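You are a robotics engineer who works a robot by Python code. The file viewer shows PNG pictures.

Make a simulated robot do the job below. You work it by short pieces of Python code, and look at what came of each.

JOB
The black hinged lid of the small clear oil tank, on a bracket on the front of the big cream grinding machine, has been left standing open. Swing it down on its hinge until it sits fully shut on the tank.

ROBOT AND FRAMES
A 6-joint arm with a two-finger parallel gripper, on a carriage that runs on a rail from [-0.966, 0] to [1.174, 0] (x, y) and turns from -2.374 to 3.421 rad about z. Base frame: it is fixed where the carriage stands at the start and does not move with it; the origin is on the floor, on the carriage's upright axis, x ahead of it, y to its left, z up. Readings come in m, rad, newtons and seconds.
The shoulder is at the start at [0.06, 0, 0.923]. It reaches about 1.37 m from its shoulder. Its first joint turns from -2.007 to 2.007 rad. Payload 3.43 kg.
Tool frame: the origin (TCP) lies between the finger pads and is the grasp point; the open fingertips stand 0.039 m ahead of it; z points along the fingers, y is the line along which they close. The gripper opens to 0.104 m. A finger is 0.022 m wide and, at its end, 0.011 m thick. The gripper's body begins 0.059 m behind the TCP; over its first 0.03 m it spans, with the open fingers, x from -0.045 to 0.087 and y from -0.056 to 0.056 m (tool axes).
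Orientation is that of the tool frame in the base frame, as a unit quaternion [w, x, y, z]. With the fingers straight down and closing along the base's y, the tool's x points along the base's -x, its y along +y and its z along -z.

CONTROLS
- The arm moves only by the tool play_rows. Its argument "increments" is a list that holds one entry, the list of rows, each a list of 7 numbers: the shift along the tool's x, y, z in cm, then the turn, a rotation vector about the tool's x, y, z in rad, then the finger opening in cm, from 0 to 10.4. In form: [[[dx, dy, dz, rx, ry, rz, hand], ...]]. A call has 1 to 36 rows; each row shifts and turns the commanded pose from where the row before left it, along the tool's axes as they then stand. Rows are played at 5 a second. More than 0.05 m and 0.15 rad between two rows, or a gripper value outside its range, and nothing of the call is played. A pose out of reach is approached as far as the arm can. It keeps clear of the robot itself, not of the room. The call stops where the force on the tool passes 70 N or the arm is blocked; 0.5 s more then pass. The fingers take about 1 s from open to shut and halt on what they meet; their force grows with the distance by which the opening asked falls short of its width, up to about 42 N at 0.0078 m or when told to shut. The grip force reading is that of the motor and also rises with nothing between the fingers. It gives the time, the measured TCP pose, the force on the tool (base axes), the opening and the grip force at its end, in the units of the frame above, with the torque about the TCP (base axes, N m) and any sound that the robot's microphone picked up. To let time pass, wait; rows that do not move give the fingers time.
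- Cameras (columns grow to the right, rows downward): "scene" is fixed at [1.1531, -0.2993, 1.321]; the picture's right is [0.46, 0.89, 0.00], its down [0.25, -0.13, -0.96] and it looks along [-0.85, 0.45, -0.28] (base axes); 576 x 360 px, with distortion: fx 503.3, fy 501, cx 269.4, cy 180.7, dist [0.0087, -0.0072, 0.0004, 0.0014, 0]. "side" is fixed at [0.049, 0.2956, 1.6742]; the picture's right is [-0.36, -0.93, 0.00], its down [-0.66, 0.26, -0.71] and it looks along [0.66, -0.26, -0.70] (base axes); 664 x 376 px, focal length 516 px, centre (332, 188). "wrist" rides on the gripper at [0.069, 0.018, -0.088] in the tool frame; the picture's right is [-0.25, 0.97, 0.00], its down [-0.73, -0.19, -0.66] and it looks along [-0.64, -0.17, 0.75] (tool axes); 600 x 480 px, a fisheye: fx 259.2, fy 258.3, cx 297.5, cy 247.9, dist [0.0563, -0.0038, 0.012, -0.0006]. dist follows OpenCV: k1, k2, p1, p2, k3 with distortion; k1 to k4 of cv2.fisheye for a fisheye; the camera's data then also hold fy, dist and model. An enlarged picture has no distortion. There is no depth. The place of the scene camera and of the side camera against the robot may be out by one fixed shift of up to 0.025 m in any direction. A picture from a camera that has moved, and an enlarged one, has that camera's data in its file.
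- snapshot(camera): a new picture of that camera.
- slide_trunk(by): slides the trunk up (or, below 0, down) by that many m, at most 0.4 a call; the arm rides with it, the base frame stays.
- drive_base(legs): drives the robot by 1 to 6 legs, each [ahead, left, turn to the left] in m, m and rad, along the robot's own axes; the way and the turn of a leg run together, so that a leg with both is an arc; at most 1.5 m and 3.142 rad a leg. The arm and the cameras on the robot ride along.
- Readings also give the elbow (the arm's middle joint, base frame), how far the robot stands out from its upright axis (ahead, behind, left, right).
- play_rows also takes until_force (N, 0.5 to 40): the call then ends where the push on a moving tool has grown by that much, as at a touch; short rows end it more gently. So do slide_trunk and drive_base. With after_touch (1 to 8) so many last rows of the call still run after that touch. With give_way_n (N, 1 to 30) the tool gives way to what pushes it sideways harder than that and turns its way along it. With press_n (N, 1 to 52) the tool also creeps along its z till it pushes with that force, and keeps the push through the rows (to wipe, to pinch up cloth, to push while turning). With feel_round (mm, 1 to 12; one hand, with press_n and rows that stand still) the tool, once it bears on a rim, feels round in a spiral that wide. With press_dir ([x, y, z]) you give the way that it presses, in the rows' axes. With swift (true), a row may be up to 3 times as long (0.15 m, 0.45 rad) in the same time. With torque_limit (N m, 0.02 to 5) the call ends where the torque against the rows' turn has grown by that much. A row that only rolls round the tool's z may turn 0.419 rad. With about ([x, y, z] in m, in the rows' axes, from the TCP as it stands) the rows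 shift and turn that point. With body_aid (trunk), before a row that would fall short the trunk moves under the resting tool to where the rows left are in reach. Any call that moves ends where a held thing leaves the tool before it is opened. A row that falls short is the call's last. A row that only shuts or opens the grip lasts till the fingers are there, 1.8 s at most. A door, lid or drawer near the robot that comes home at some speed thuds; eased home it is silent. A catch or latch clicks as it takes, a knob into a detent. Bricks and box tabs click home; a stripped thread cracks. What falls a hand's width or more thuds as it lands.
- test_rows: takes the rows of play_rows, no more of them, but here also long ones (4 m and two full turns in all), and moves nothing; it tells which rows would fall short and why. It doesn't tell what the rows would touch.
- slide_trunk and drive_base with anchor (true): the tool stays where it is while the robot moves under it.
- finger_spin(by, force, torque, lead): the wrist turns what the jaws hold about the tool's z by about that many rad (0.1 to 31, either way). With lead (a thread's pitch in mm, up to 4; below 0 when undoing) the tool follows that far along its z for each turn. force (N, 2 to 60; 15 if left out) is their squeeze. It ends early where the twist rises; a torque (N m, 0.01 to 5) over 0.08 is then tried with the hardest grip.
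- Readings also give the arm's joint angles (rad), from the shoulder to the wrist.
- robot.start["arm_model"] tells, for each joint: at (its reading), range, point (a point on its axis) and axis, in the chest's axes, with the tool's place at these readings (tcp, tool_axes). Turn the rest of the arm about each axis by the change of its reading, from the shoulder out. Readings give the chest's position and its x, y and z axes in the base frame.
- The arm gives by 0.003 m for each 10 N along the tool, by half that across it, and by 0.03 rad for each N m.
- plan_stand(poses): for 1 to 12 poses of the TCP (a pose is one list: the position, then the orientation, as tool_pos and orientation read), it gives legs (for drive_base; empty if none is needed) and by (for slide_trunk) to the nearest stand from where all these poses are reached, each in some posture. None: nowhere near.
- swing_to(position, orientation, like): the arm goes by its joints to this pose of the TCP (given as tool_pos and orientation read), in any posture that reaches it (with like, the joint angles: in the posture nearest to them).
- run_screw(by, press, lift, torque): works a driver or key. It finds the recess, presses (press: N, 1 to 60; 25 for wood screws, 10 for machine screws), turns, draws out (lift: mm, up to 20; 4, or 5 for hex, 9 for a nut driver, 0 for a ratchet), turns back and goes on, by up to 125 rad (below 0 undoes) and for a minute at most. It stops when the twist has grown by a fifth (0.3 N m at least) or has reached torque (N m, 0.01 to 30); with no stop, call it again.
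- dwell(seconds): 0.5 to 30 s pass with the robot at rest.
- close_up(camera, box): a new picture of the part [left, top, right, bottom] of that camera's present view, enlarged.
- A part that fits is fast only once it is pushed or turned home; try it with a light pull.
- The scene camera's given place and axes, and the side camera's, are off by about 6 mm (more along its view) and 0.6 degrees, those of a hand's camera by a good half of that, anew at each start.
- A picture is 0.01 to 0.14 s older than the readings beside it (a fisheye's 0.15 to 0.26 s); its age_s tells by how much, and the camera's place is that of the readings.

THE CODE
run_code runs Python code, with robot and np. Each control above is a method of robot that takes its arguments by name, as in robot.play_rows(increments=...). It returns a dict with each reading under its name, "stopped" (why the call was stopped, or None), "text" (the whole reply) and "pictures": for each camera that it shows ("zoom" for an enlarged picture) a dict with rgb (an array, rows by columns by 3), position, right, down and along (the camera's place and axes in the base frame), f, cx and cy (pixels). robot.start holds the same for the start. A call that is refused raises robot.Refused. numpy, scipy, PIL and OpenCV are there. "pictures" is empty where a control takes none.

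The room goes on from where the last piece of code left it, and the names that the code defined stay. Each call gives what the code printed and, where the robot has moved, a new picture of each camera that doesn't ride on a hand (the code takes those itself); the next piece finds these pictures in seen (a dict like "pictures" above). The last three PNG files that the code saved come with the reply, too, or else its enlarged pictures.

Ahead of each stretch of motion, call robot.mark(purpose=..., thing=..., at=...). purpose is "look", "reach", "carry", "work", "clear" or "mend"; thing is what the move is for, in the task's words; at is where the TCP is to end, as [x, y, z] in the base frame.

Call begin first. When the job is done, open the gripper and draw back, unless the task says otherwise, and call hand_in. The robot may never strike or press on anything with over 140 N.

Request:
begin()

```text
The code runs in /workdir/runs/start0.
time_s: 0.0
tool_pos: [0.6467, -0.2377, 1.228]
orientation: [0.0, 0.0, 1.0, 0.0]
contact_force: [0.3, 0.2, -0.7]
moment: [0.01, -0.01, 0.03]
grip_width: 0.1041
gripper_force: 0.1
joint angles: [0.384, 0.216, 0.0, 1.772, 0.0, 1.154, -0.384]
elbow: [0.2406, -0.072, 1.5895]
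trunk travel left (down, up): [-0.538, 0.452]
robot x, y, heading: [-0.0009, -0.0025, 0.0]
stands out: [1.404, 1.196, 0.402, 0.303]
chest position: [0.0004, 0.001, 0.9227]
chest axes: [[1.0, 0.0, 0.0], [0.0, 1.0, 0.0], [0.0, 0.0, 1.0]]
at 0 s; pictures: scene, side
```

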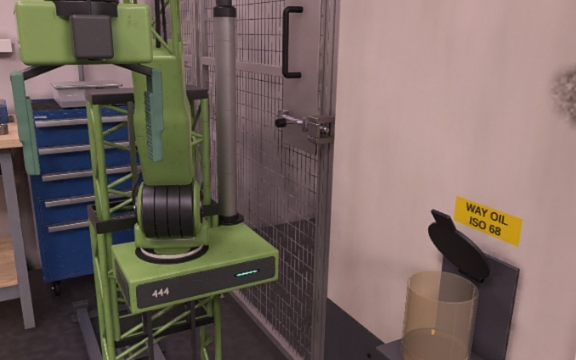

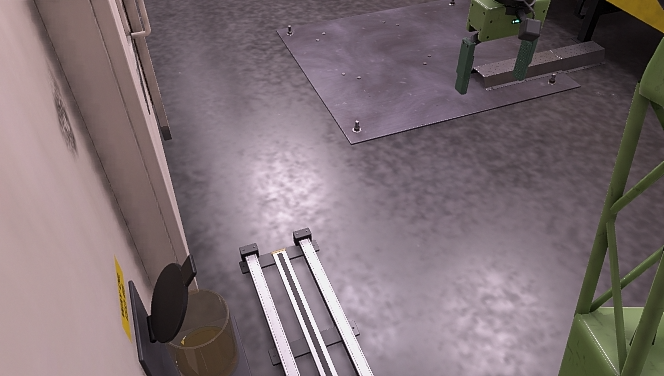

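```python
from PIL import Image
print(robot.start.keys())
print(robot.start['arm_model'])
for k,v in robot.start['pictures'].items():
    print(k,{a:b for a,b in v.items() if a!='rgb'})
z1=robot.close_up(camera='scene',box=[370,180,550,360])['pictures']['zoom']
z2=robot.close_up(camera='side',box=[110,236,250,376])['pictures']['zoom']
for z in (z1,z2): print(z['rgb'].shape,{a:b for a,b in z.items() if a!='rgb'})
Image.fromarray(z1['rgb']).save('z1.png');Image.fromarray(z2['rgb']).save('z2.png')
w=robot.snapshot(camera='wrist')['pictures']['wrist']
Image.fromarray(w['rgb']).save('w.png')
```

```text
dict_keys(['stopped', 'text', 'time_s', 'tool_pos', 'orientation', 'contact_force', 'moment', 'grip_width', 'gripper_force', 'joint angles', 'elbow', 'trunk travel left (down, up)', 'robot x, y, heading', 'stands out', 'chest position', 'chest axes', 'pictures', 'arm_model'])
{'at': [0.38467, 0.21642, 0.0, 1.77168, 0.0, 1.15349, -0.38467], 'range': [[-1.95477, 1.95477], [-0.31416, 2.70526], [0.0, 0.0], [0.03491, 2.56563], [-2.86234, 2.86234], [-2.00713, 2.00713], [-3.00197, 3.00197]], 'point': [[0.06, 0.0, -0.1], [0.06, 0.0, 0.0], [0.1012, -0.0167, 0.2022], [0.2393, -0.0726, 0.6639], [0.3815, -0.1302, 0.6467], [0.6466, -0.2375, 0.52], [0.6466, -0.2375, 0.45]], 'axis': [[0.0, 0.0, -1.0], [0.3752, 0.9269, 0.0], [0.0, 0.0, 0.0], [0.3752, 0.9269, 0.0], [0.8474, -0.343, -0.4052], [0.3752, 0.9269, 0.0], [0.0, -0.0001, -1.0]], 'slides': [False, False, False, False, False, False, False], 'tcp': [0.6466, -0.2375, 0.3055], 'tool_axes': [[-1.0, -0.0001, 0.0], [-0.0001, 1.0, -0.0001], [0.0, -0.0001, -1.0]]}
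scene {'position': array([ 1.1531, -0.2993,  1.321 ]), 'right': array([0.4639, 0.8859, 0.    ]), 'down': array([ 0.247 , -0.1293, -0.9604]), 'along': array([-0.8507,  0.4455, -0.2788]), 'f': 503.3, 'cx': 269.4, 'cy': 180.7, 'fy': 501.0, 'dist': array([ 0.0087, -0.0072,  0.0004,  0.0014,  0.    ]), 'model': 'radial', 'age_s': 0.115}
wrist {'position': array([ 0.5792, -0.2183,  1.3169]), 'right': array([ 2.521e-01,  9.677e-01, -9.000e-04]), 'down': array([ 0.7297, -0.1896,  0.6568]), 'along': array([ 0.6355, -0.1663, -0.754 ]), 'f': 259.2, 'cx': 297.5, 'cy': 247.9, 'fy': 258.3, 'dist': array([ 0.0563, -0.0038,  0.012 , -0.0006]), 'model': 'fisheye', 'age_s': 0.219}
side {'position': array([0.049 , 0.2956, 1.6742]), 'right': array([-0.3628, -0.9319,  0.    ]), 'down': array([-0.6552,  0.2551, -0.7111]), 'along': array([ 0.6626, -0.258 , -0.7031]), 'f': 516.5, 'cx': 332.0, 'cy': 188.0, 'age_s': 0.115}
(358, 576, 3) {'position': array([ 1.1531, -0.2993,  1.321 ]), 'right': array([0.4639, 0.8859, 0.    ]), 'down': array([ 0.247 , -0.1293, -0.9604]), 'along': array([-0.8507,  0.4455, -0.2788]), 'f': 999.4, 'cx': -32.1, 'cy': 1.4, 'age_s': 0.115}
(376, 664, 3) {'position': array([0.049 , 0.2956, 1.6742]), 'right': array([-0.3628, -0.9319,  0.    ]), 'down': array([-0.6552,  0.2551, -0.7111]), 'along': array([ 0.6626, -0.258 , -0.7031]), 'f': 1387.2, 'cx': 740.2, 'cy': -128.9, 'age_s': 0.115}
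at 0 s; pictures: z1.png, z2.png, w.png
```

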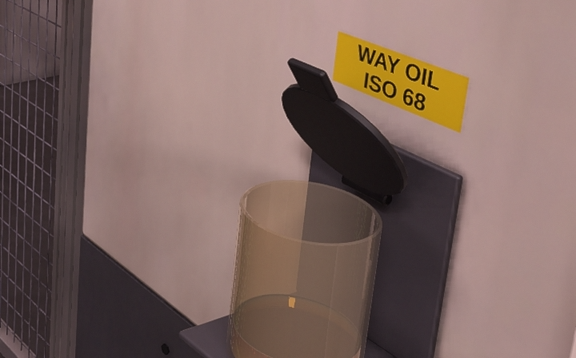

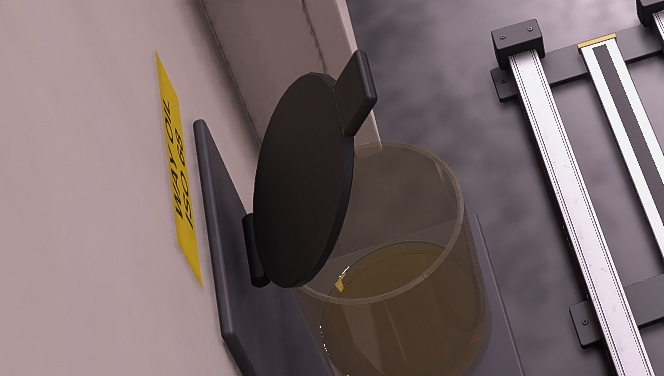

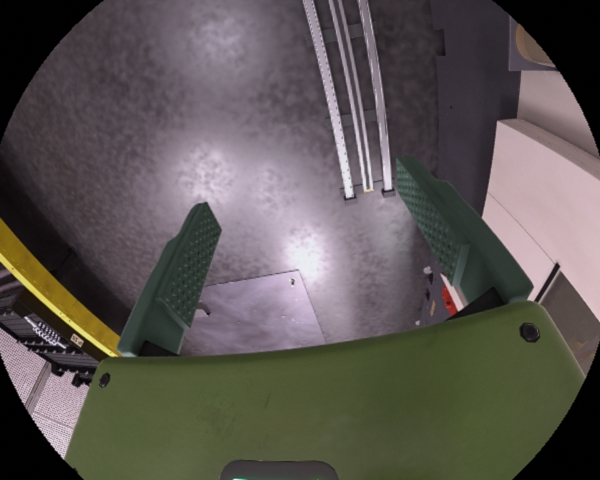

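```python
z1=robot.close_up(camera='scene',box=[380,200,530,305])['pictures']['zoom']
z2=robot.close_up(camera='side',box=[120,248,240,355])['pictures']['zoom']
for z in (z1,z2): print(z['rgb'].shape,{a:b for a,b in z.items() if a!='rgb'})
def save(z,n,s=2,g=0.6):
    a=(255*(z['rgb']/255.)**g).astype(np.uint8)
    im=Image.fromarray(a); im=im.resize((im.width*s,im.height*s),Image.BICUBIC); im.save(n); return im
save(z1,'z1.png');save(z2,'z2.png')
```

```text
(358, 576, 3) {'position': array([ 1.1531, -0.2993,  1.321 ]), 'right': array([0.4639, 0.8859, 0.    ]), 'down': array([ 0.247 , -0.1293, -0.9604]), 'along': array([-0.8507,  0.4455, -0.2788]), 'f': 1711.8, 'cx': -341.1, 'cy': -65.8, 'age_s': 0.115}
(376, 664, 3) {'position': array([0.049 , 0.2956, 1.6742]), 'right': array([-0.3628, -0.9319,  0.    ]), 'down': array([-0.6552,  0.2551, -0.7111]), 'along': array([ 0.6626, -0.258 , -0.7031]), 'f': 1815.1, 'cx': 866.1, 'cy': -210.8, 'age_s': 0.115}
at 0 s; pictures: z1.png, z2.png
```

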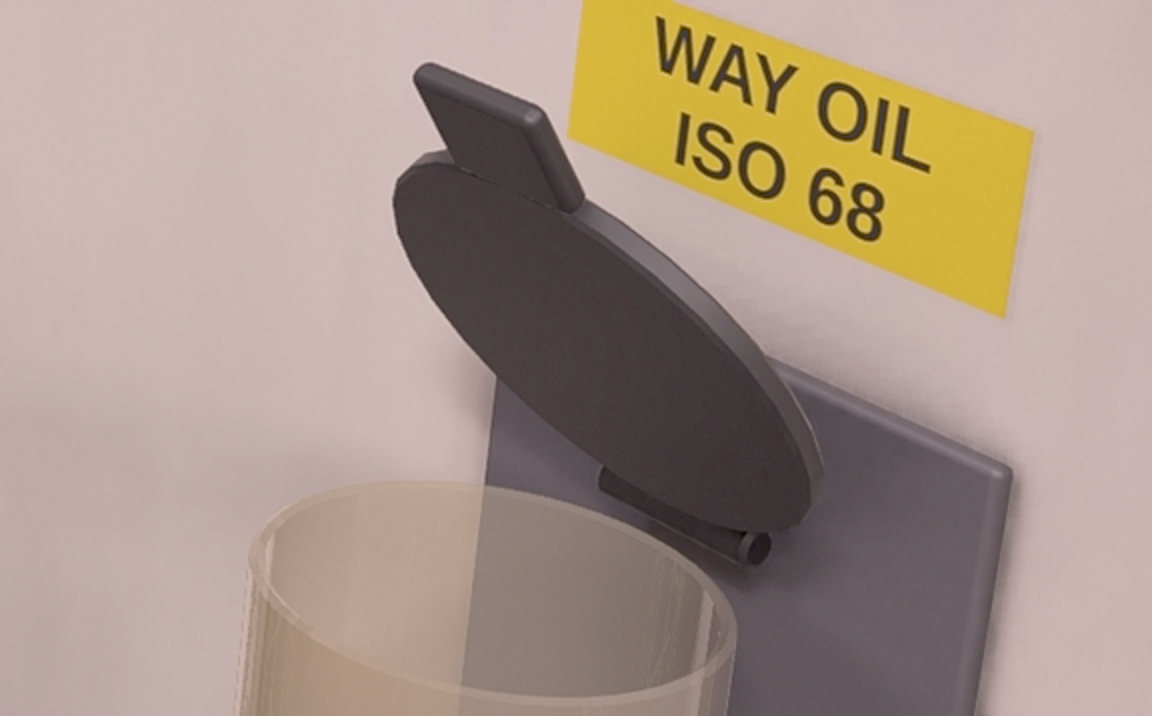

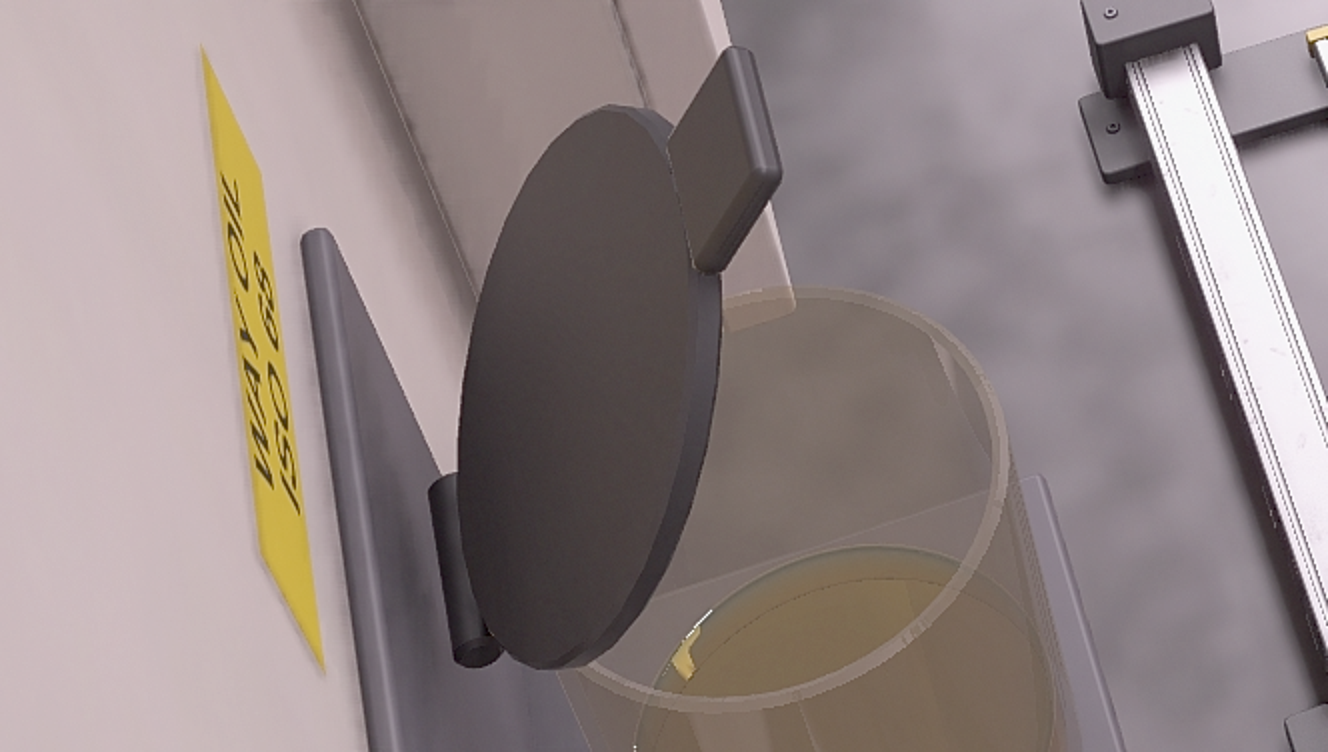

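```python
def ray(z,u,v,s=1):
    u=(u+0.5)/s-0.5;v=(v+0.5)/s-0.5
    d=z['along']+z['right']*(u-z['cx'])/z['f']+z['down']*(v-z['cy'])/z.get('fy',z['f'])
    return np.array(z['position']),d/np.linalg.norm(d)
def tri(rs):
    A=np.zeros((3,3));b=np.zeros(3)
    for p,d in rs:
        M=np.eye(3)-np.outer(d,d);A+=M;b+=M@p
    x=np.linalg.solve(A,b)
    return x,[np.round((np.eye(3)-np.outer(d,d))@(x-p),4) for p,d in rs]
C={'tab+':((533,115),(738,54)),'tab-':((425,72),(772,172)),'root+':((572,205),(678,143)),'root-':((464,163),(708,265)),
'h+':((757,548),(450,487)),'h-':((612,477),(477,652)),'Lt+':((1034,130),(201,44)),'Lb+':((1005,319),(260,170)),'Lb-':((568,137),(326,675)),'br':((1003,470),(317,235))}
P={}
for k,(a,b) in C.items():
    x,e=tri([ray(z1,*a,2),ray(z2,*b,2)]);P[k]=x;print(k,x.round(4),e[0])
Z1,Z2=z1,z2
g1=robot.close_up(camera='scene',box=[0,40,200,190])['pictures']['zoom']
g2=robot.close_up(camera='side',box=[430,0,580,100])['pictures']['zoom']
save(g1,'z1.png');save(g2,'z2.png')
```

```text
tab+ [0.5972 0.322  1.0312] [-0.0012 -0.0016 -0.0011]
tab- [0.5624 0.3211 1.0314] [-0.0013 -0.0017 -0.0011]
root+ [0.5978 0.3395 1.0053] [-0.0006 -0.0008 -0.0006]
root- [0.5628 0.3391 1.0045] [-0.0006 -0.0008 -0.0005]
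h+ [0.6038 0.4159 0.8961] [-0.0007 -0.0009 -0.0006]
h- [0.5561 0.4154 0.8961] [-0.0005 -0.0006 -0.0004]
Lt+ [0.6503 0.4349 1.0248] [-0.0014 -0.0016 -0.0017]
Lb+ [0.6508 0.4349 0.9755] [-0.001  -0.0012 -0.0011]
Lb- [0.5107 0.4341 0.977 ] [-0.0012 -0.0015 -0.0011]
br [0.6581 0.4314 0.9382] [-0.0012 -0.0015 -0.0013]
at 0 s; pictures: z1.png, z2.png
```

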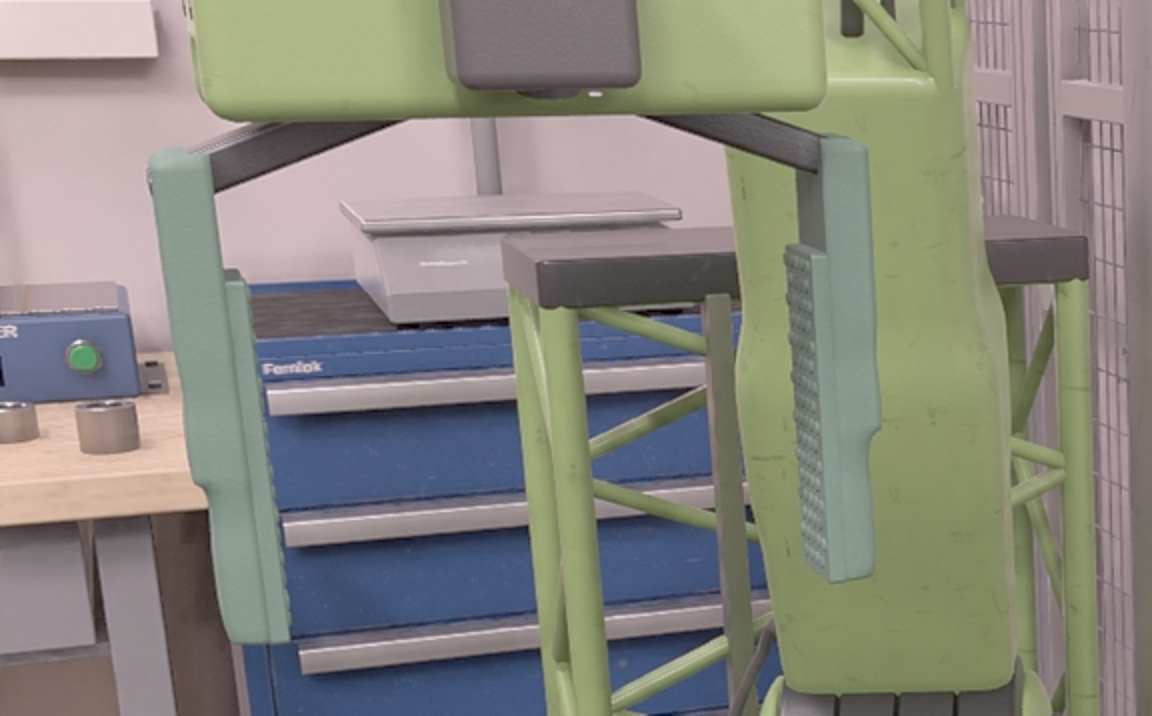

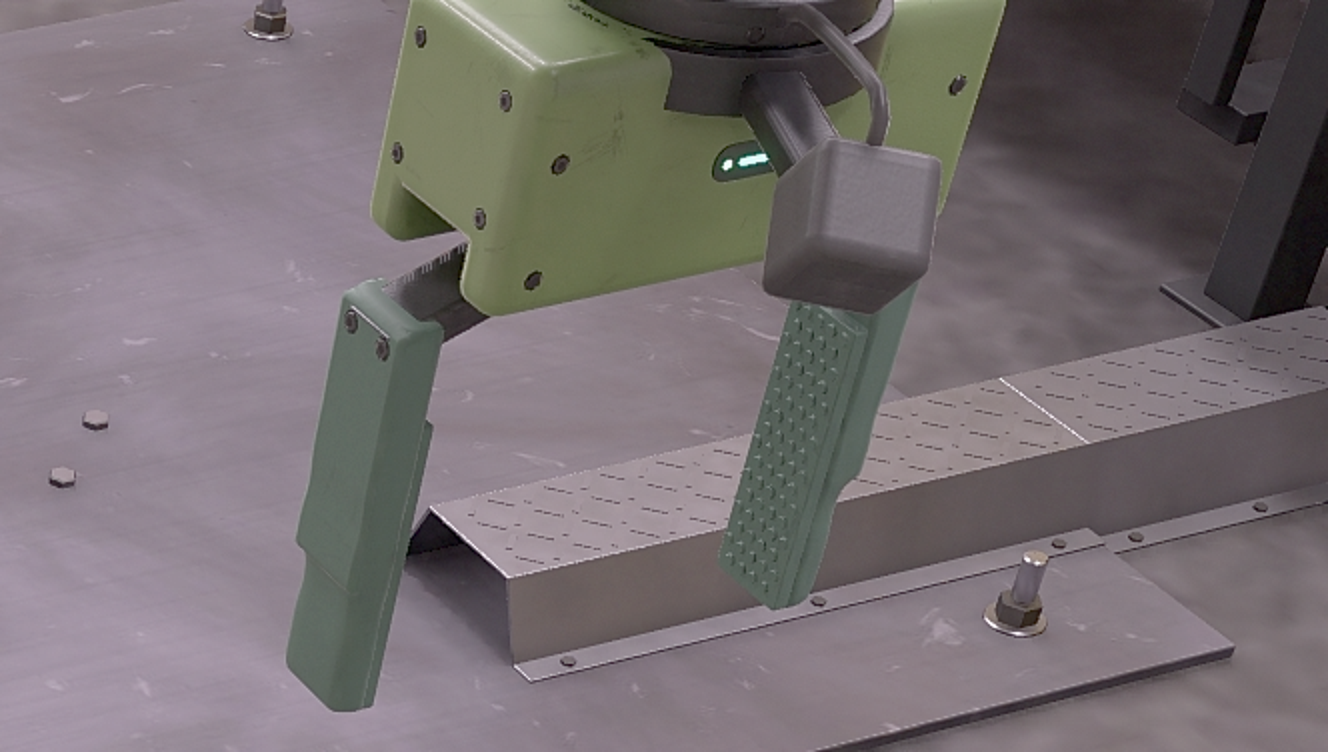

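```python
def proj(z,X,s=1):
    d=np.atleast_2d(X)-z['position'];w=d@z['along']
    u=z['cx']+z['f']*(d@z['right'])/w;v=z['cy']+z.get('fy',z['f'])*(d@z['down'])/w
    return np.stack([(u+.5)*s-.5,(v+.5)*s-.5],-1)
t=np.array([0.6467,-0.2377,1.189])
obs=[(g1,(289,641),t+[.011,-.052,0]),(g1,(830,582),t+[.011,.052,0]),(g1,(805,560),t+[-.011,.052,0]),
(g2,(775,609),t+[-.011,-.052,0]),(g2,(719,562),t+[.011,-.052,0]),(g2,(373,707),t+[-.011,.052,0])]
rs=[]
for z,uv,X in obs:
    print(proj(z,X,2),uv)
    p,d=ray(z,*uv,2);rs.append((X-p,d))
off,e=tri(rs);print('shift to add',off,e)
from scipy.optimize import least_squares
rim1=[(248,555),(270,516),(330,490),(400,481),(480,485),(560,503),(640,534),(700,575),(736,630),(700,682),(600,705),(500,701),(400,677),(300,627)]
rim2=[(800,287),(880,298),(950,338),(995,400),(1010,465),(995,540),(950,615),(880,672),(800,702),(720,712),(640,700)]
def res(q):
    r=[]
    for z,pts in ((Z1,rim1),(Z2,rim2)):
        for uv in pts:
            p,d=ray(z,*uv,2);X=p+d*(q[2]-p[2])/d[2];r.append(np.hypot(*(X[:2]-q[:2]))-q[3])
    return r
s=least_squares(res,[.58,.35,.89,.06]);print(s.x,np.round(s.fun,4))
H=(P['h+']+P['h-'])/2;T=(P['tab+']+P['tab-'])/2;Rt=(P['root+']+P['root-'])/2
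print(H,T,np.linalg.norm(T-H),np.degrees(np.arctan2(T[2]-H[2],H[1]-T[1])),np.linalg.norm(Rt-H),np.degrees(np.arctan2(Rt[2]-H[2],H[1]-Rt[1])))
print(H+off,T+off)
```

```text
[[236.87753582 689.0948957 ]] (289, 641)
[[774.60111187 624.34163193]] (830, 582)
[[749.85084192 601.40053743]] (805, 560)
[[829.99256418 582.29731802]] (775, 609)
[[771.49911719 533.31762887]] (719, 562)
[[435.29468085 676.81576844]] (373, 707)
shift to add [ 0.00760488 -0.01657059 -0.00356494] [array([-0.0009, -0.006 ,  0.0026]), array([-0.001 , -0.002 ,  0.0021]), array([-0.001 , -0.0017,  0.0023]), array([ 0.0013,  0.0032, -0.0022]), array([ 0.0006,  0.0029, -0.0026]), array([ 0.001 ,  0.0036, -0.0023])]
[0.57835949 0.34582002 0.89078637 0.06031885] [-0.0008 -0.0002  0.0002  0.0008  0.001  -0.0002 -0.0006 -0.0008  0.0013
  0.002   0.001   0.0003 -0.001  -0.0022 -0.0013 -0.0009 -0.0007 -0.0001
  0.001   0.0015  0.0021  0.0015 -0.0004 -0.0015 -0.0022]
[0.57998871 0.41564264 0.89610914] [0.57979306 0.32158392 1.03133859] 0.16472427176732504 55.17949503513731 0.132877478953803 54.93439500787677
[0.58759359 0.39907205 0.89254419] [0.58739794 0.30501334 1.02777365]
at 0 s; pictures: none, as the robot has not moved
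```

```python
from scipy.spatial.transform import Rotation as R, Slerp
for uv in ((355,0),(475,285)):
    p,d=ray(Z2,*uv,2);print('housing edge',p+d*(0.435-p[1])/d[1]+off)
def Rq(q): return R.from_quat([q[1],q[2],q[3],q[0]])
def rows_from(st,poses):
    p=np.array(st['tool_pos']);r=Rq(st['orientation']);out=[]
    for p2,r2,g in poses:
        out.append([*(r.inv().apply(np.array(p2)-p)*100),*(r.inv()*r2).as_rotvec(),g]);p,r=np.array(p2),r2
    return [[[float(x) for x in o] for o in out]]
st=robot.start
R0=Rq(st['orientation']);R1=R.from_euler('x',14,degrees=True)*R0
print(R1.as_matrix().round(3))
p0=np.array(st['tool_pos']);p1=np.array([0.588,0.312,1.135])
sl=Slerp([0,1],R.concatenate([R0,R1]));N=18
poses=[]
for i in range(1,N+1):
    u=i/N;s_=u*u*(3-2*u)
    p=p0+(p1-p0)*s_;p[2]=p0[2]+(p1[2]-p0[2])*s_**2
    poses.append((p,sl(s_),max(0,10.4*(1-i/8))))
rows=rows_from(st,poses)
print(robot.test_rows(increments=rows)['text'])
print(robot.test_rows(increments=rows_from(st,poses+[([.588,.33,1.06],R1,0),([.588,.29,1.01],R1,0),([.588,.275,.93],R1,0)]))['text'])
```

```text
housing edge [0.86266602 0.41842941 0.79634923]
housing edge [0.86131222 0.41842941 0.64606164]
[[-1.     0.     0.   ]
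 [ 0.     0.97   0.242]
 [ 0.     0.242 -0.97 ]]
would fall short: row 16, 17, 18 (row 16: the arm would meet the robot's body; short by 0.004 m and 0.0 rad; no clear posture reaches the last pose from here; it does with the tool turned by [0.0, 0.262, 0.07] rad about the base axes; with body_aid the robot looks for a place from which the rows are in reach)
would fall short: row 16, 17, 18, 19, 20 (row 16: the arm would meet the robot's body; short by 0.004 m and 0.0 rad; another posture of the arm reaches the last pose; with body_aid the robot looks for a place from which the rows are in reach)
at 0 s; pictures: scene, side
```

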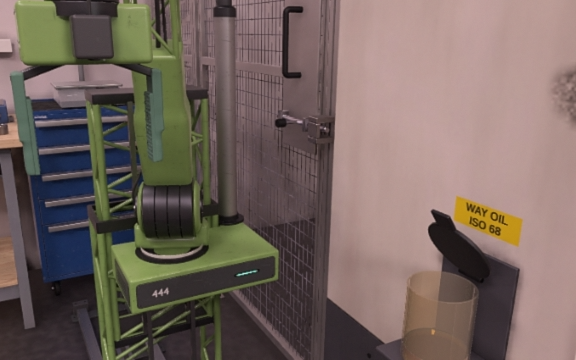

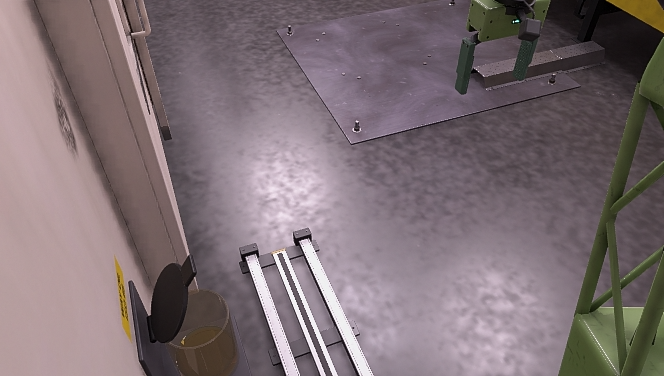

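```python
def approach(p1,R1,N=18):
    sl=Slerp([0,1],R.concatenate([R0,R1]));poses=[]
    for i in range(1,N+1):
        u=i/N;s_=u*u*(3-2*u)
        p=p0+(np.array(p1)-p0)*s_;p[2]=p0[2]+(p1[2]-p0[2])*s_**2
        poses.append((p,sl(s_),max(0,10.4*(1-i/8))))
    return poses
for ax,ay in ((14,8),(14,15),(10,0),(10,6),(10,12),(5,0),(0,0)):
    R1=R.from_euler('x',ax,degrees=True)*R.from_euler('y',ay,degrees=True)*R0
    zz=R1.apply([0,0,1])
    tips=[[.588,.33,1.065],[.588,.345,1.0],[.588,.30,.96],[.588,.28,.896],[.588,.22,1.0]]
    tc=[np.array(t)-0.06*zz for t in tips]
    print(ax,ay,robot.test_rows(increments=rows_from(st,approach(tc[0],R1)+[(t,R1,0) for t in tc[1:]]))['text'])
```

```text
14 8 would fall short: row 17, 18, 19 (row 17: the arm would meet the robot's body; short by 0.005 m and 0.0 rad; another posture of the arm reaches the last pose; with body_aid the robot looks for a place from which the rows are in reach)
14 15 would fall short: row 19 (row 19: the arm would meet the robot's body; short by 0.046 m and 0.0 rad; another posture of the arm reaches the last pose; with body_aid the robot looks for a place from which the rows are in reach)
10 0 would fall short: row 15, 16, 17, 18, 19, 20, 21 (row 15: the arm would meet the robot's body; short by 0.004 m and 0.0 rad; another posture of the arm reaches the last pose; with body_aid the robot looks for a place from which the rows are in reach)
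10 6 would fall short: row 16, 17, 18, 19, 20 (row 16: the arm would meet the robot's body; short by 0.015 m and 0.0 rad; another posture of the arm reaches the last pose; with body_aid the robot looks for a place from which the rows are in reach)
10 12 would fall short: row 17, 18, 19, 20 (row 17: the arm would meet the robot's body; short by 0.017 m and 0.0 rad; another posture of the arm reaches the last pose; with body_aid the robot looks for a place from which the rows are in reach)
5 0 would fall short: row 15, 16, 17, 18, 19, 20, 21 (row 15: the arm would meet the robot's body; short by 0.027 m and 0.0 rad; another posture of the arm reaches the last pose; with body_aid the robot looks for a place from which the rows are in reach)
0 0 would fall short: row 14, 15, 16, 17, 18, 19, 20, 21, 22 (row 14: the arm would meet the robot's body; short by 0.017 m and 0.0 rad; another posture of the arm reaches the last pose; with body_aid the robot looks for a place from which the rows are in reach)
at 0 s; pictures: scene, side
```

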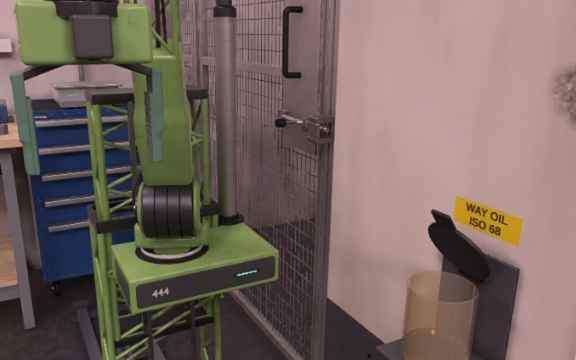

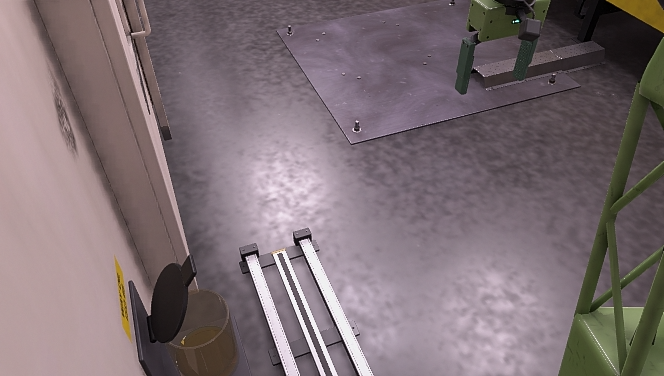

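```python
def qw(r):
    q=r.as_quat();return [float(q[3]),*map(float,q[:3])]
for ax,ay in ((14,0),(20,10),(20,15),(18,18),(24,8),(24,12),(28,0),(28,6)):
    R1=R.from_euler('x',ax,degrees=True)*R.from_euler('y',ay,degrees=True)*R0
    zz=R1.apply([0,0,1])
    tips=[[.59,.32,1.065],[.59,.345,1.005],[.59,.30,.96],[.59,.28,.896],[.59,.22,1.0]]
    tc=[np.array(t)-0.05*zz for t in tips]
    print(ax,ay,robot.test_rows(increments=rows_from(st,approach(tc[0],R1)+[(t,R1,0) for t in tc[1:]]))['text'])
    if ax==14: print(robot.plan_stand(poses=[[*map(float,t),*qw(R1)] for t in tc])['text'])
```

```text
14 0 would fall short: row 17, 18, 19, 20 (row 17: the arm would meet the robot's body; short by 0.014 m and 0.0 rad; another posture of the arm reaches the last pose; with body_aid the robot looks for a place from which the rows are in reach)
legs: [[0.0, 0.0, 0.262]]
by: 0.0
20 10 every row is in reach
20 15 every row is in reach
18 18 every row is in reach
24 8 every row is in reach
24 12 every row is in reach
28 0 every row is in reach
28 6 every row is in reach
at 0 s; pictures: scene, side
```

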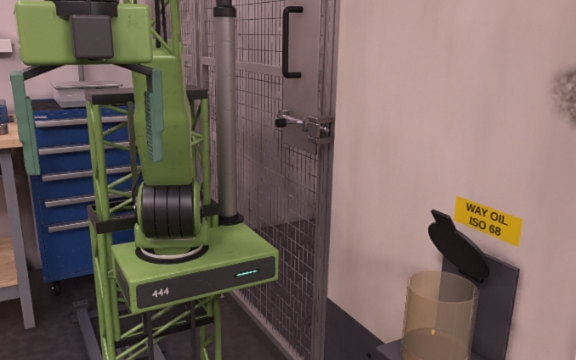

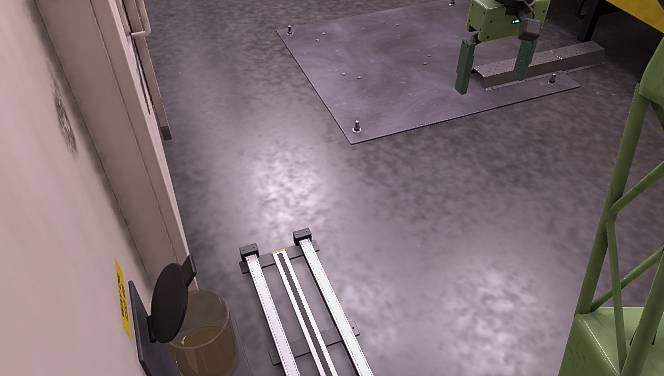

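```python
R1=R.from_euler('x',22,degrees=True)*R.from_euler('y',10,degrees=True)*R0
zz=R1.apply([0,0,1]);p1=np.array([.59,.325,1.062])-0.07*zz
rows=rows_from(st,approach(p1,R1))
tt=robot.test_rows(increments=rows)['text'];print(tt)
if 'every row' in tt:
    robot.mark(purpose='reach',thing='black hinged lid of the oil tank',at=[float(x) for x in p1])
    st=robot.play_rows(increments=rows);print(st['text'])
    z1=robot.close_up(camera='scene',box=[340,130,560,300])['pictures']['zoom']
    z2=robot.close_up(camera='side',box=[110,180,290,355])['pictures']['zoom']
    w=robot.snapshot(camera='wrist')['pictures']['wrist']
    save(z1,'z1.png');save(z2,'z2.png');save(w,'w.png')
```

```text
every row is in reach
time_s: 4.1
tool_pos: [0.6016, 0.2991, 1.1275]
orientation: [-0.086, -0.017, 0.978, 0.188]
contact_force: [0.1, 0.6, 0.3]
moment: [0.0, -0.01, 0.03]
grip_width: 0.0
gripper_force: 38.8
joint angles: [-0.365, 0.274, 0.0, 1.972, 0.504, 0.991, 0.028]
elbow: [0.2769, 0.0829, 1.5747]
joints allow a turn about the tool's z of: [2.967, -2.967]
trunk travel left (down, up): [-0.538, 0.452]
robot x, y, heading: [-0.0009, -0.0025, 0.0]
stands out: [1.404, 1.196, 0.402, 0.247]
chest position: [0.0004, 0.001, 0.9227]
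chest axes: [[1.0, 0.0, 0.0], [0.0, 1.0, 0.0], [0.0, 0.0, 1.0]]
at 4 s; pictures: scene, side, z1.png, z2.png, w.png
```

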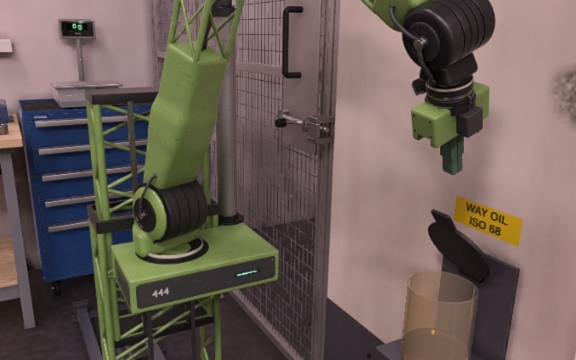

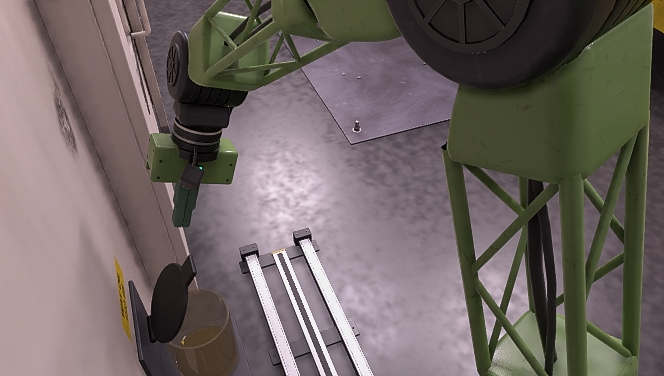

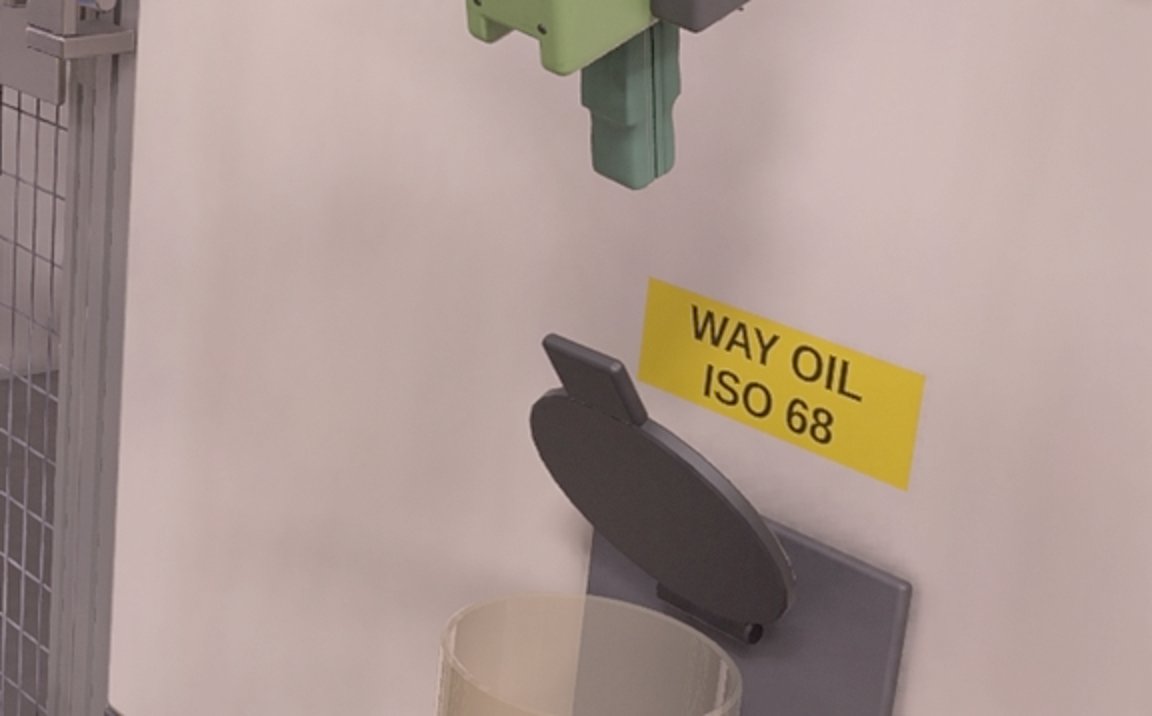

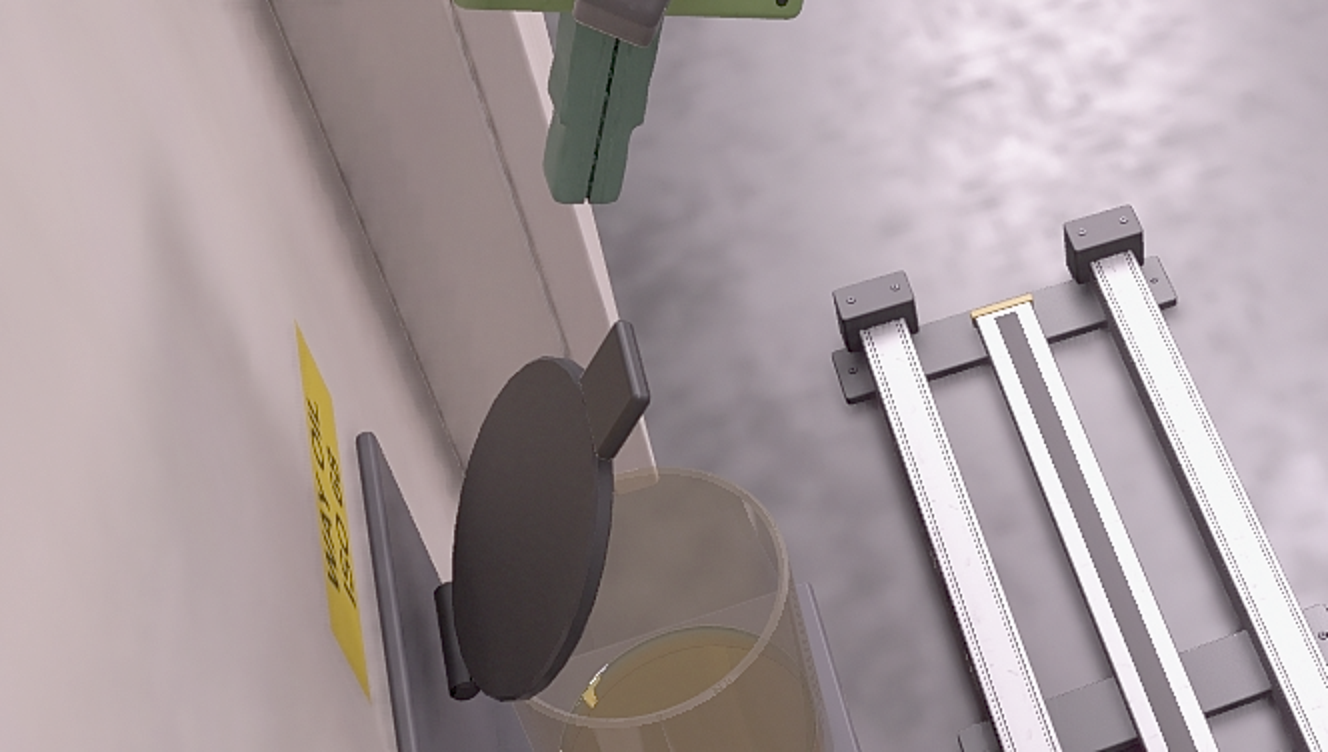

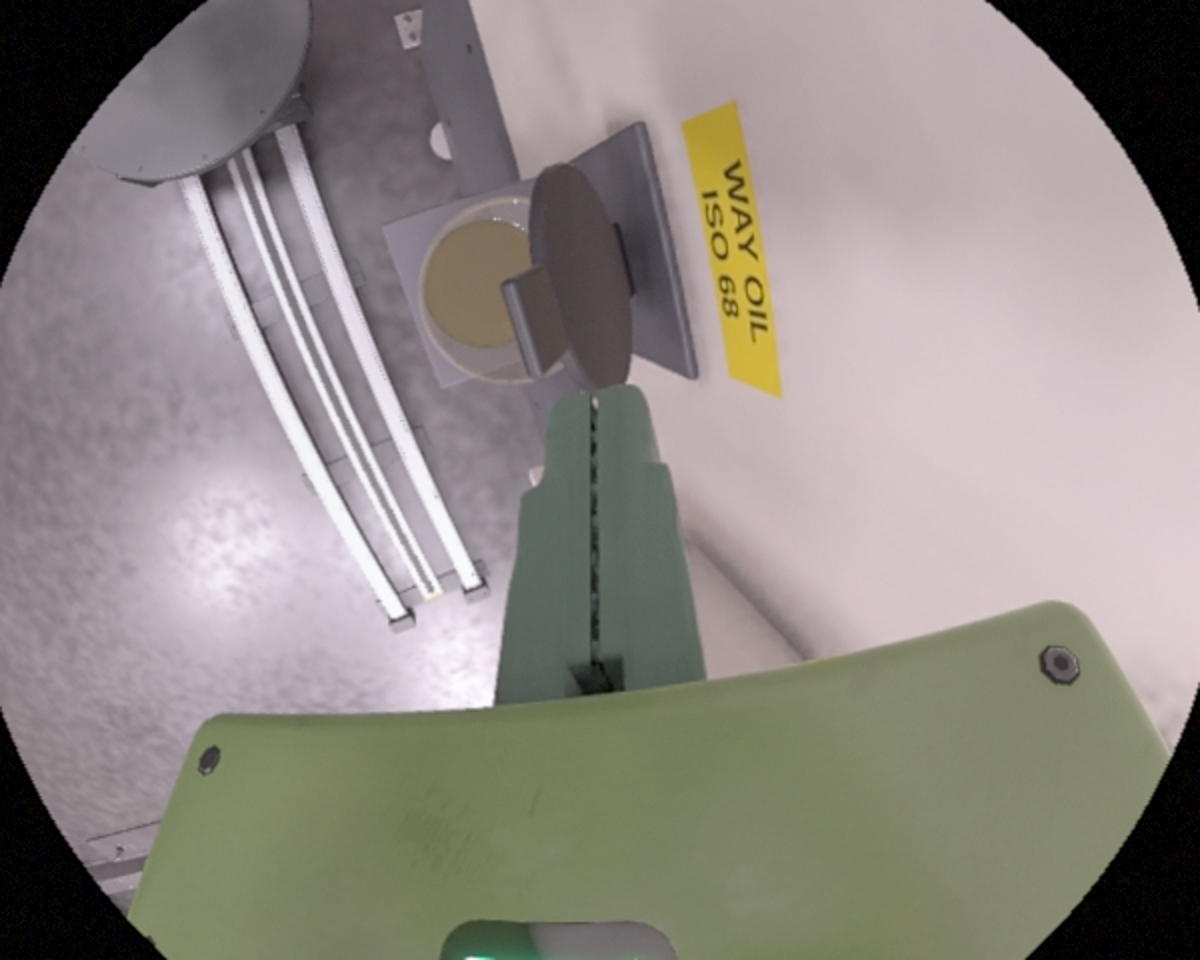

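```python
import cv2
Rm=Rq(st['orientation']);pt=np.array(st['tool_pos']);ex,ey,ez=Rm.as_matrix().T
pa,da=ray(z1,656,179,2);pb,db=ray(z2,588,203,2)
tipc,e=tri([(pa+0.011*ex,da),(pb-0.011*ex,db)]);print(tipc,e)
print('tip in tool (old off)',Rm.inv().apply(tipc+off-pt))
off2=pt+0.039*ez-tipc;print('off2',off2)
def wray(w,u,v,s=2):
    K=np.array([[w['f'],0,w['cx']],[0,w['fy'],w['cy']],[0,0,1]])
    x,y=cv2.fisheye.undistortPoints(np.array([[[(u+.5)/s-.5,(v+.5)/s-.5]]]),K,np.array(w['dist']))[0,0]
    d=w['along']+x*w['right']+y*w['down'];return np.array(w['position']),d/np.linalg.norm(d)
for k,uv in {'tab+':(535,372),'tab-':(509,286),'Lt+':(782,398),'Lb+':(730,377),'Lb-':(682,124),'br':(693,375)}.items():
    p,d=wray(w,*uv);X=P[k]+off2;print(k,X.round(4),(p+d*((X-p)@d)-X).round(4))
p,d=wray(w,594,392);X=pt+.039*ez+.011*ex;print('tip',(p+d*((X-p)@d)-X).round(4))
print(H+off2,T+off2,s.x[:3]+off2)
```

```text
[0.59530428 0.32154691 1.11100052] [array([-0.0014, -0.0017, -0.0014]), array([0.0014, 0.0017, 0.0014])]
tip in tool (old off) [-0.00492311 -0.0019844   0.02026453]
off2 [-0.00051731 -0.00821262 -0.01916518]
tab+ [0.5967 0.3138 1.0121] [ 0.0102 -0.0023  0.0024]
tab- [0.5618 0.3129 1.0123] [ 0.0077 -0.0009  0.0005]
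Lt+ [0.6497 0.4267 1.0057] [0.0107 0.0046 0.0089]
Lb+ [0.6503 0.4267 0.9564] [0.0107 0.0045 0.0071]
Lb- [0.5102 0.4259 0.9579] [0.003  0.0067 0.0035]
br [0.6576 0.4232 0.919 ] [0.0096 0.0026 0.005 ]
tip [0.0114 0.0001 0.004 ]
[0.5794714  0.40743001 0.87694396] [0.57927576 0.3133713  1.01217342] [0.57784218 0.3376074  0.8716212 ]
at 4 s; pictures: none, as the robot has not moved
```

```python
p,d=wray(w,594,392);pl=Rm.inv().apply(p-pt);dl=Rm.inv().apply(d);print('tip by wrist',pl+dl*(0.010-pl[0])/dl[0])
L=0.019
off2=pt+L*ez-tipc;print('off2',off2)
for k,uv in {'tab+':(535,372),'tab-':(509,286),'Lt+':(782,398),'Lb+':(730,377),'Lb-':(682,124),'br':(693,375)}.items():
    p,d=wray(w,*uv);X=P[k]+off2;print(k,X.round(4),(p+d*((X-p)@d)-X).round(4))
print(H+off2,T+off2,s.x[:3]+off2)
```

```text
tip by wrist [0.01       0.00408061 0.01600489]
off2 [ 0.00297656 -0.01551226 -0.00087561]
tab+ [0.6002 0.3065 1.0304] [0.0022 0.0025 0.001 ]
tab- [0.5653 0.3056 1.0306] [0.0026 0.0037 0.0008]
Lt+ [0.6532 0.4194 1.024 ] [0.0009 0.0032 0.0028]
Lb+ [0.6538 0.4194 0.9747] [0.0013 0.0038 0.0027]
Lb- [0.5137 0.4186 0.9762] [0.0019 0.0042 0.0022]
br [0.6611 0.4159 0.9373] [0.0004 0.0028 0.0015]
[0.58296526 0.40013038 0.89523353] [0.58276962 0.30607167 1.03046298] [0.58133604 0.33030776 0.88991076]
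at 4 s; pictures: none, as the robot has not moved
```

```python
Hh=np.array([0.588,0.400,0.8945]);corner=R1.apply([-0.010,-0.010,L])
def arc(th,r=0.118):
    a=np.radians(th);return Hh+r*np.array([0,-np.cos(a),np.sin(a)])+0.004*np.array([0,np.sin(a),np.cos(a)])-corner
pA=arc(61);ps=[]
for i in range(1,8):
    u=i/7;s_=u*u*(3-2*u);p=pt+(pA-pt)*s_;p[1]+=0.008*np.sin(np.pi*s_);ps.append((p,R1,0))
ths=list(np.arange(58.5,5.9,-2.5))+[4.5,3.3,2.3,1.5,0.8,0.1,-0.6,-1.3,-2.0,-2.7,-3.4]
ps2=[(arc(t),R1,0) for t in ths];print(len(ps2))
tt=robot.test_rows(increments=rows_from(st,ps+ps2[::2]))['text'];print(tt)
if 'every row' in tt:
    robot.mark(purpose='reach',thing='black hinged lid of the oil tank',at=[float(x) for x in pA])
    st=robot.play_rows(increments=rows_from(st,ps));print(st['tool_pos'],st['contact_force'],st['stopped'])
    if st['stopped'] is None and np.linalg.norm(st['contact_force'])<4:
        robot.mark(purpose='work',thing='black hinged lid of the oil tank',at=[float(x) for x in arc(0)])
        st=robot.play_rows(increments=rows_from(st,ps2),until_force=8);print(st['text'],arc(0))
    z1=robot.close_up(camera='scene',box=[360,215,520,320])['pictures']['zoom']
    z2=robot.close_up(camera='side',box=[125,255,275,370])['pictures']['zoom']
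    w=robot.snapshot(camera='wrist')['pictures']['wrist']
    save(z1,'z1.png');save(z2,'z2.png');save(w,'w.png')
```

```text
33
would fall short: row 5, 6, 7 (row 5: the arm would meet the robot's body; short by 0.022 m and 0.0 rad; another posture of the arm reaches the last pose; with body_aid the robot looks for a place from which the rows are in reach)
at 4 s; pictures: scene, side
```

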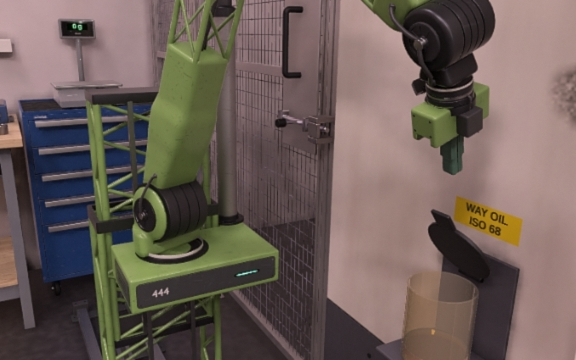

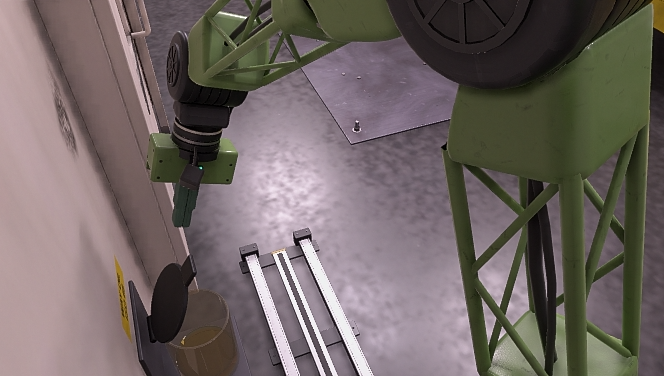

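```python
def plan(ax,ay,r,th0=59.5):
    global corner
    R2=R.from_euler('x',ax,degrees=True)*R.from_euler('y',ay,degrees=True)*R0
    corner=R2.apply([-0.010,-0.010,L]);pA=arc(th0,r);ps=[];sl=Slerp([0,1],R.concatenate([Rm,R2]))
    for i in range(1,8):
        u=i/7;s_=u*u*(3-2*u);p=pt+(pA-pt)*s_;p[1]+=0.003*np.sin(np.pi*s_);ps.append((p,sl(s_),0))
    ths=list(np.linspace(th0-2.4,6,22))+[4.5,3.3,2.3,1.5,0.8,0.1,-0.6,-1.3,-2.0,-2.7,-3.4]
    return R2,pA,ps,[(arc(t,r),R2,0) for t in ths]
for a in ((22,10,.122),(24,13,.122),(24,16,.122),(26,14,.122),(22,10,.148)):
    R2,pA,ps,ps2=plan(*a);print(a,robot.test_rows(increments=rows_from(st,ps+ps2[::2]))['text'])
```

```text
(22, 10, 0.122) would fall short: row 5, 6, 7 (row 5: the arm would meet the robot's body; short by 0.007 m and 0.0 rad; another posture of the arm reaches the last pose; with body_aid the robot looks for a place from which the rows are in reach)
(24, 13, 0.122) every row is in reach
(24, 16, 0.122) every row is in reach
(26, 14, 0.122) every row is in reach
(22, 10, 0.148) every row is in reach
at 4 s; pictures: scene, side
```

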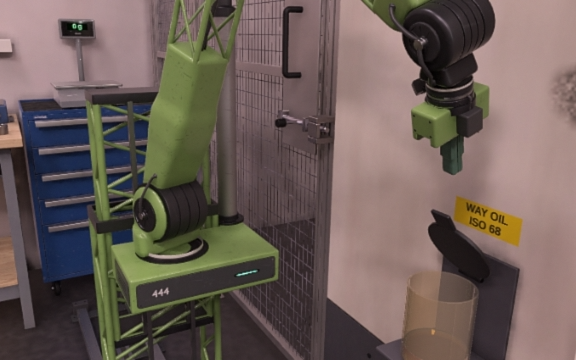

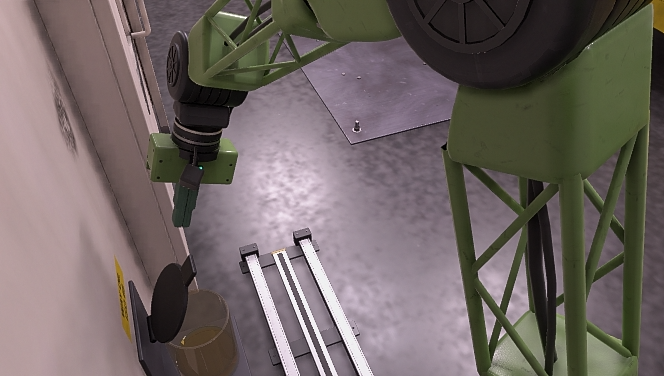

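```python
R2,pA,ps,ps2=plan(24,14,.122)
robot.mark(purpose='reach',thing='black hinged lid of the oil tank',at=[float(x) for x in pA])
st=robot.play_rows(increments=rows_from(st,ps));print(st['tool_pos'],pA,st['contact_force'],st['stopped'])
if st['stopped'] is None and np.linalg.norm(st['contact_force'])<4:
    robot.mark(purpose='work',thing='black hinged lid of the oil tank',at=[float(x) for x in arc(0,.122)])
    st=robot.play_rows(increments=rows_from(st,ps2),until_force=8);print(st['text'],arc(0,.122))
z1=robot.close_up(camera='scene',box=[360,215,520,320])['pictures']['zoom']
z2=robot.close_up(camera='side',box=[125,255,275,370])['pictures']['zoom']
w=robot.snapshot(camera='wrist')['pictures']['wrist']
save(z1,'z1.png');save(z2,'z2.png');save(w,'w.png')
```

```text
[0.5836, 0.3434, 1.0251] [0.58289356 0.34217986 1.02476812] [-0.7, 0.9, -0.4] None
time_s: 12.6
tool_pos: [0.5838, 0.2779, 0.9237]
orientation: [-0.119, -0.024, 0.971, 0.208]
contact_force: [-0.3, 0.7, 3.1]
moment: [0.04, -0.03, 0.0]
grip_width: 0.0
gripper_force: 39.0
joint angles: [-0.325, 0.492, 0.0, 2.208, 0.768, 0.712, -0.384]
elbow: [0.4053, 0.1149, 1.512]
joints allow a turn about the tool's z of: [3.316, -2.618]
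trunk travel left (down, up): [-0.538, 0.452]
robot x, y, heading: [-0.0009, -0.0025, 0.0]
stands out: [1.404, 1.196, 0.402, 0.247]
chest position: [0.0003, 0.001, 0.9227]
chest axes: [[1.0, 0.0, 0.0001], [0.0, 1.0, 0.0], [-0.0001, 0.0, 1.0]]
heard: thud
stopped in row 29: the force on the tool changed by as much as was asked; the commanded pose now lies on the row's line, as far along as the tool got [0.58289356 0.27865303 0.92161921]
at 13 s; pictures: scene, side, z1.png, z2.png, w.png
```

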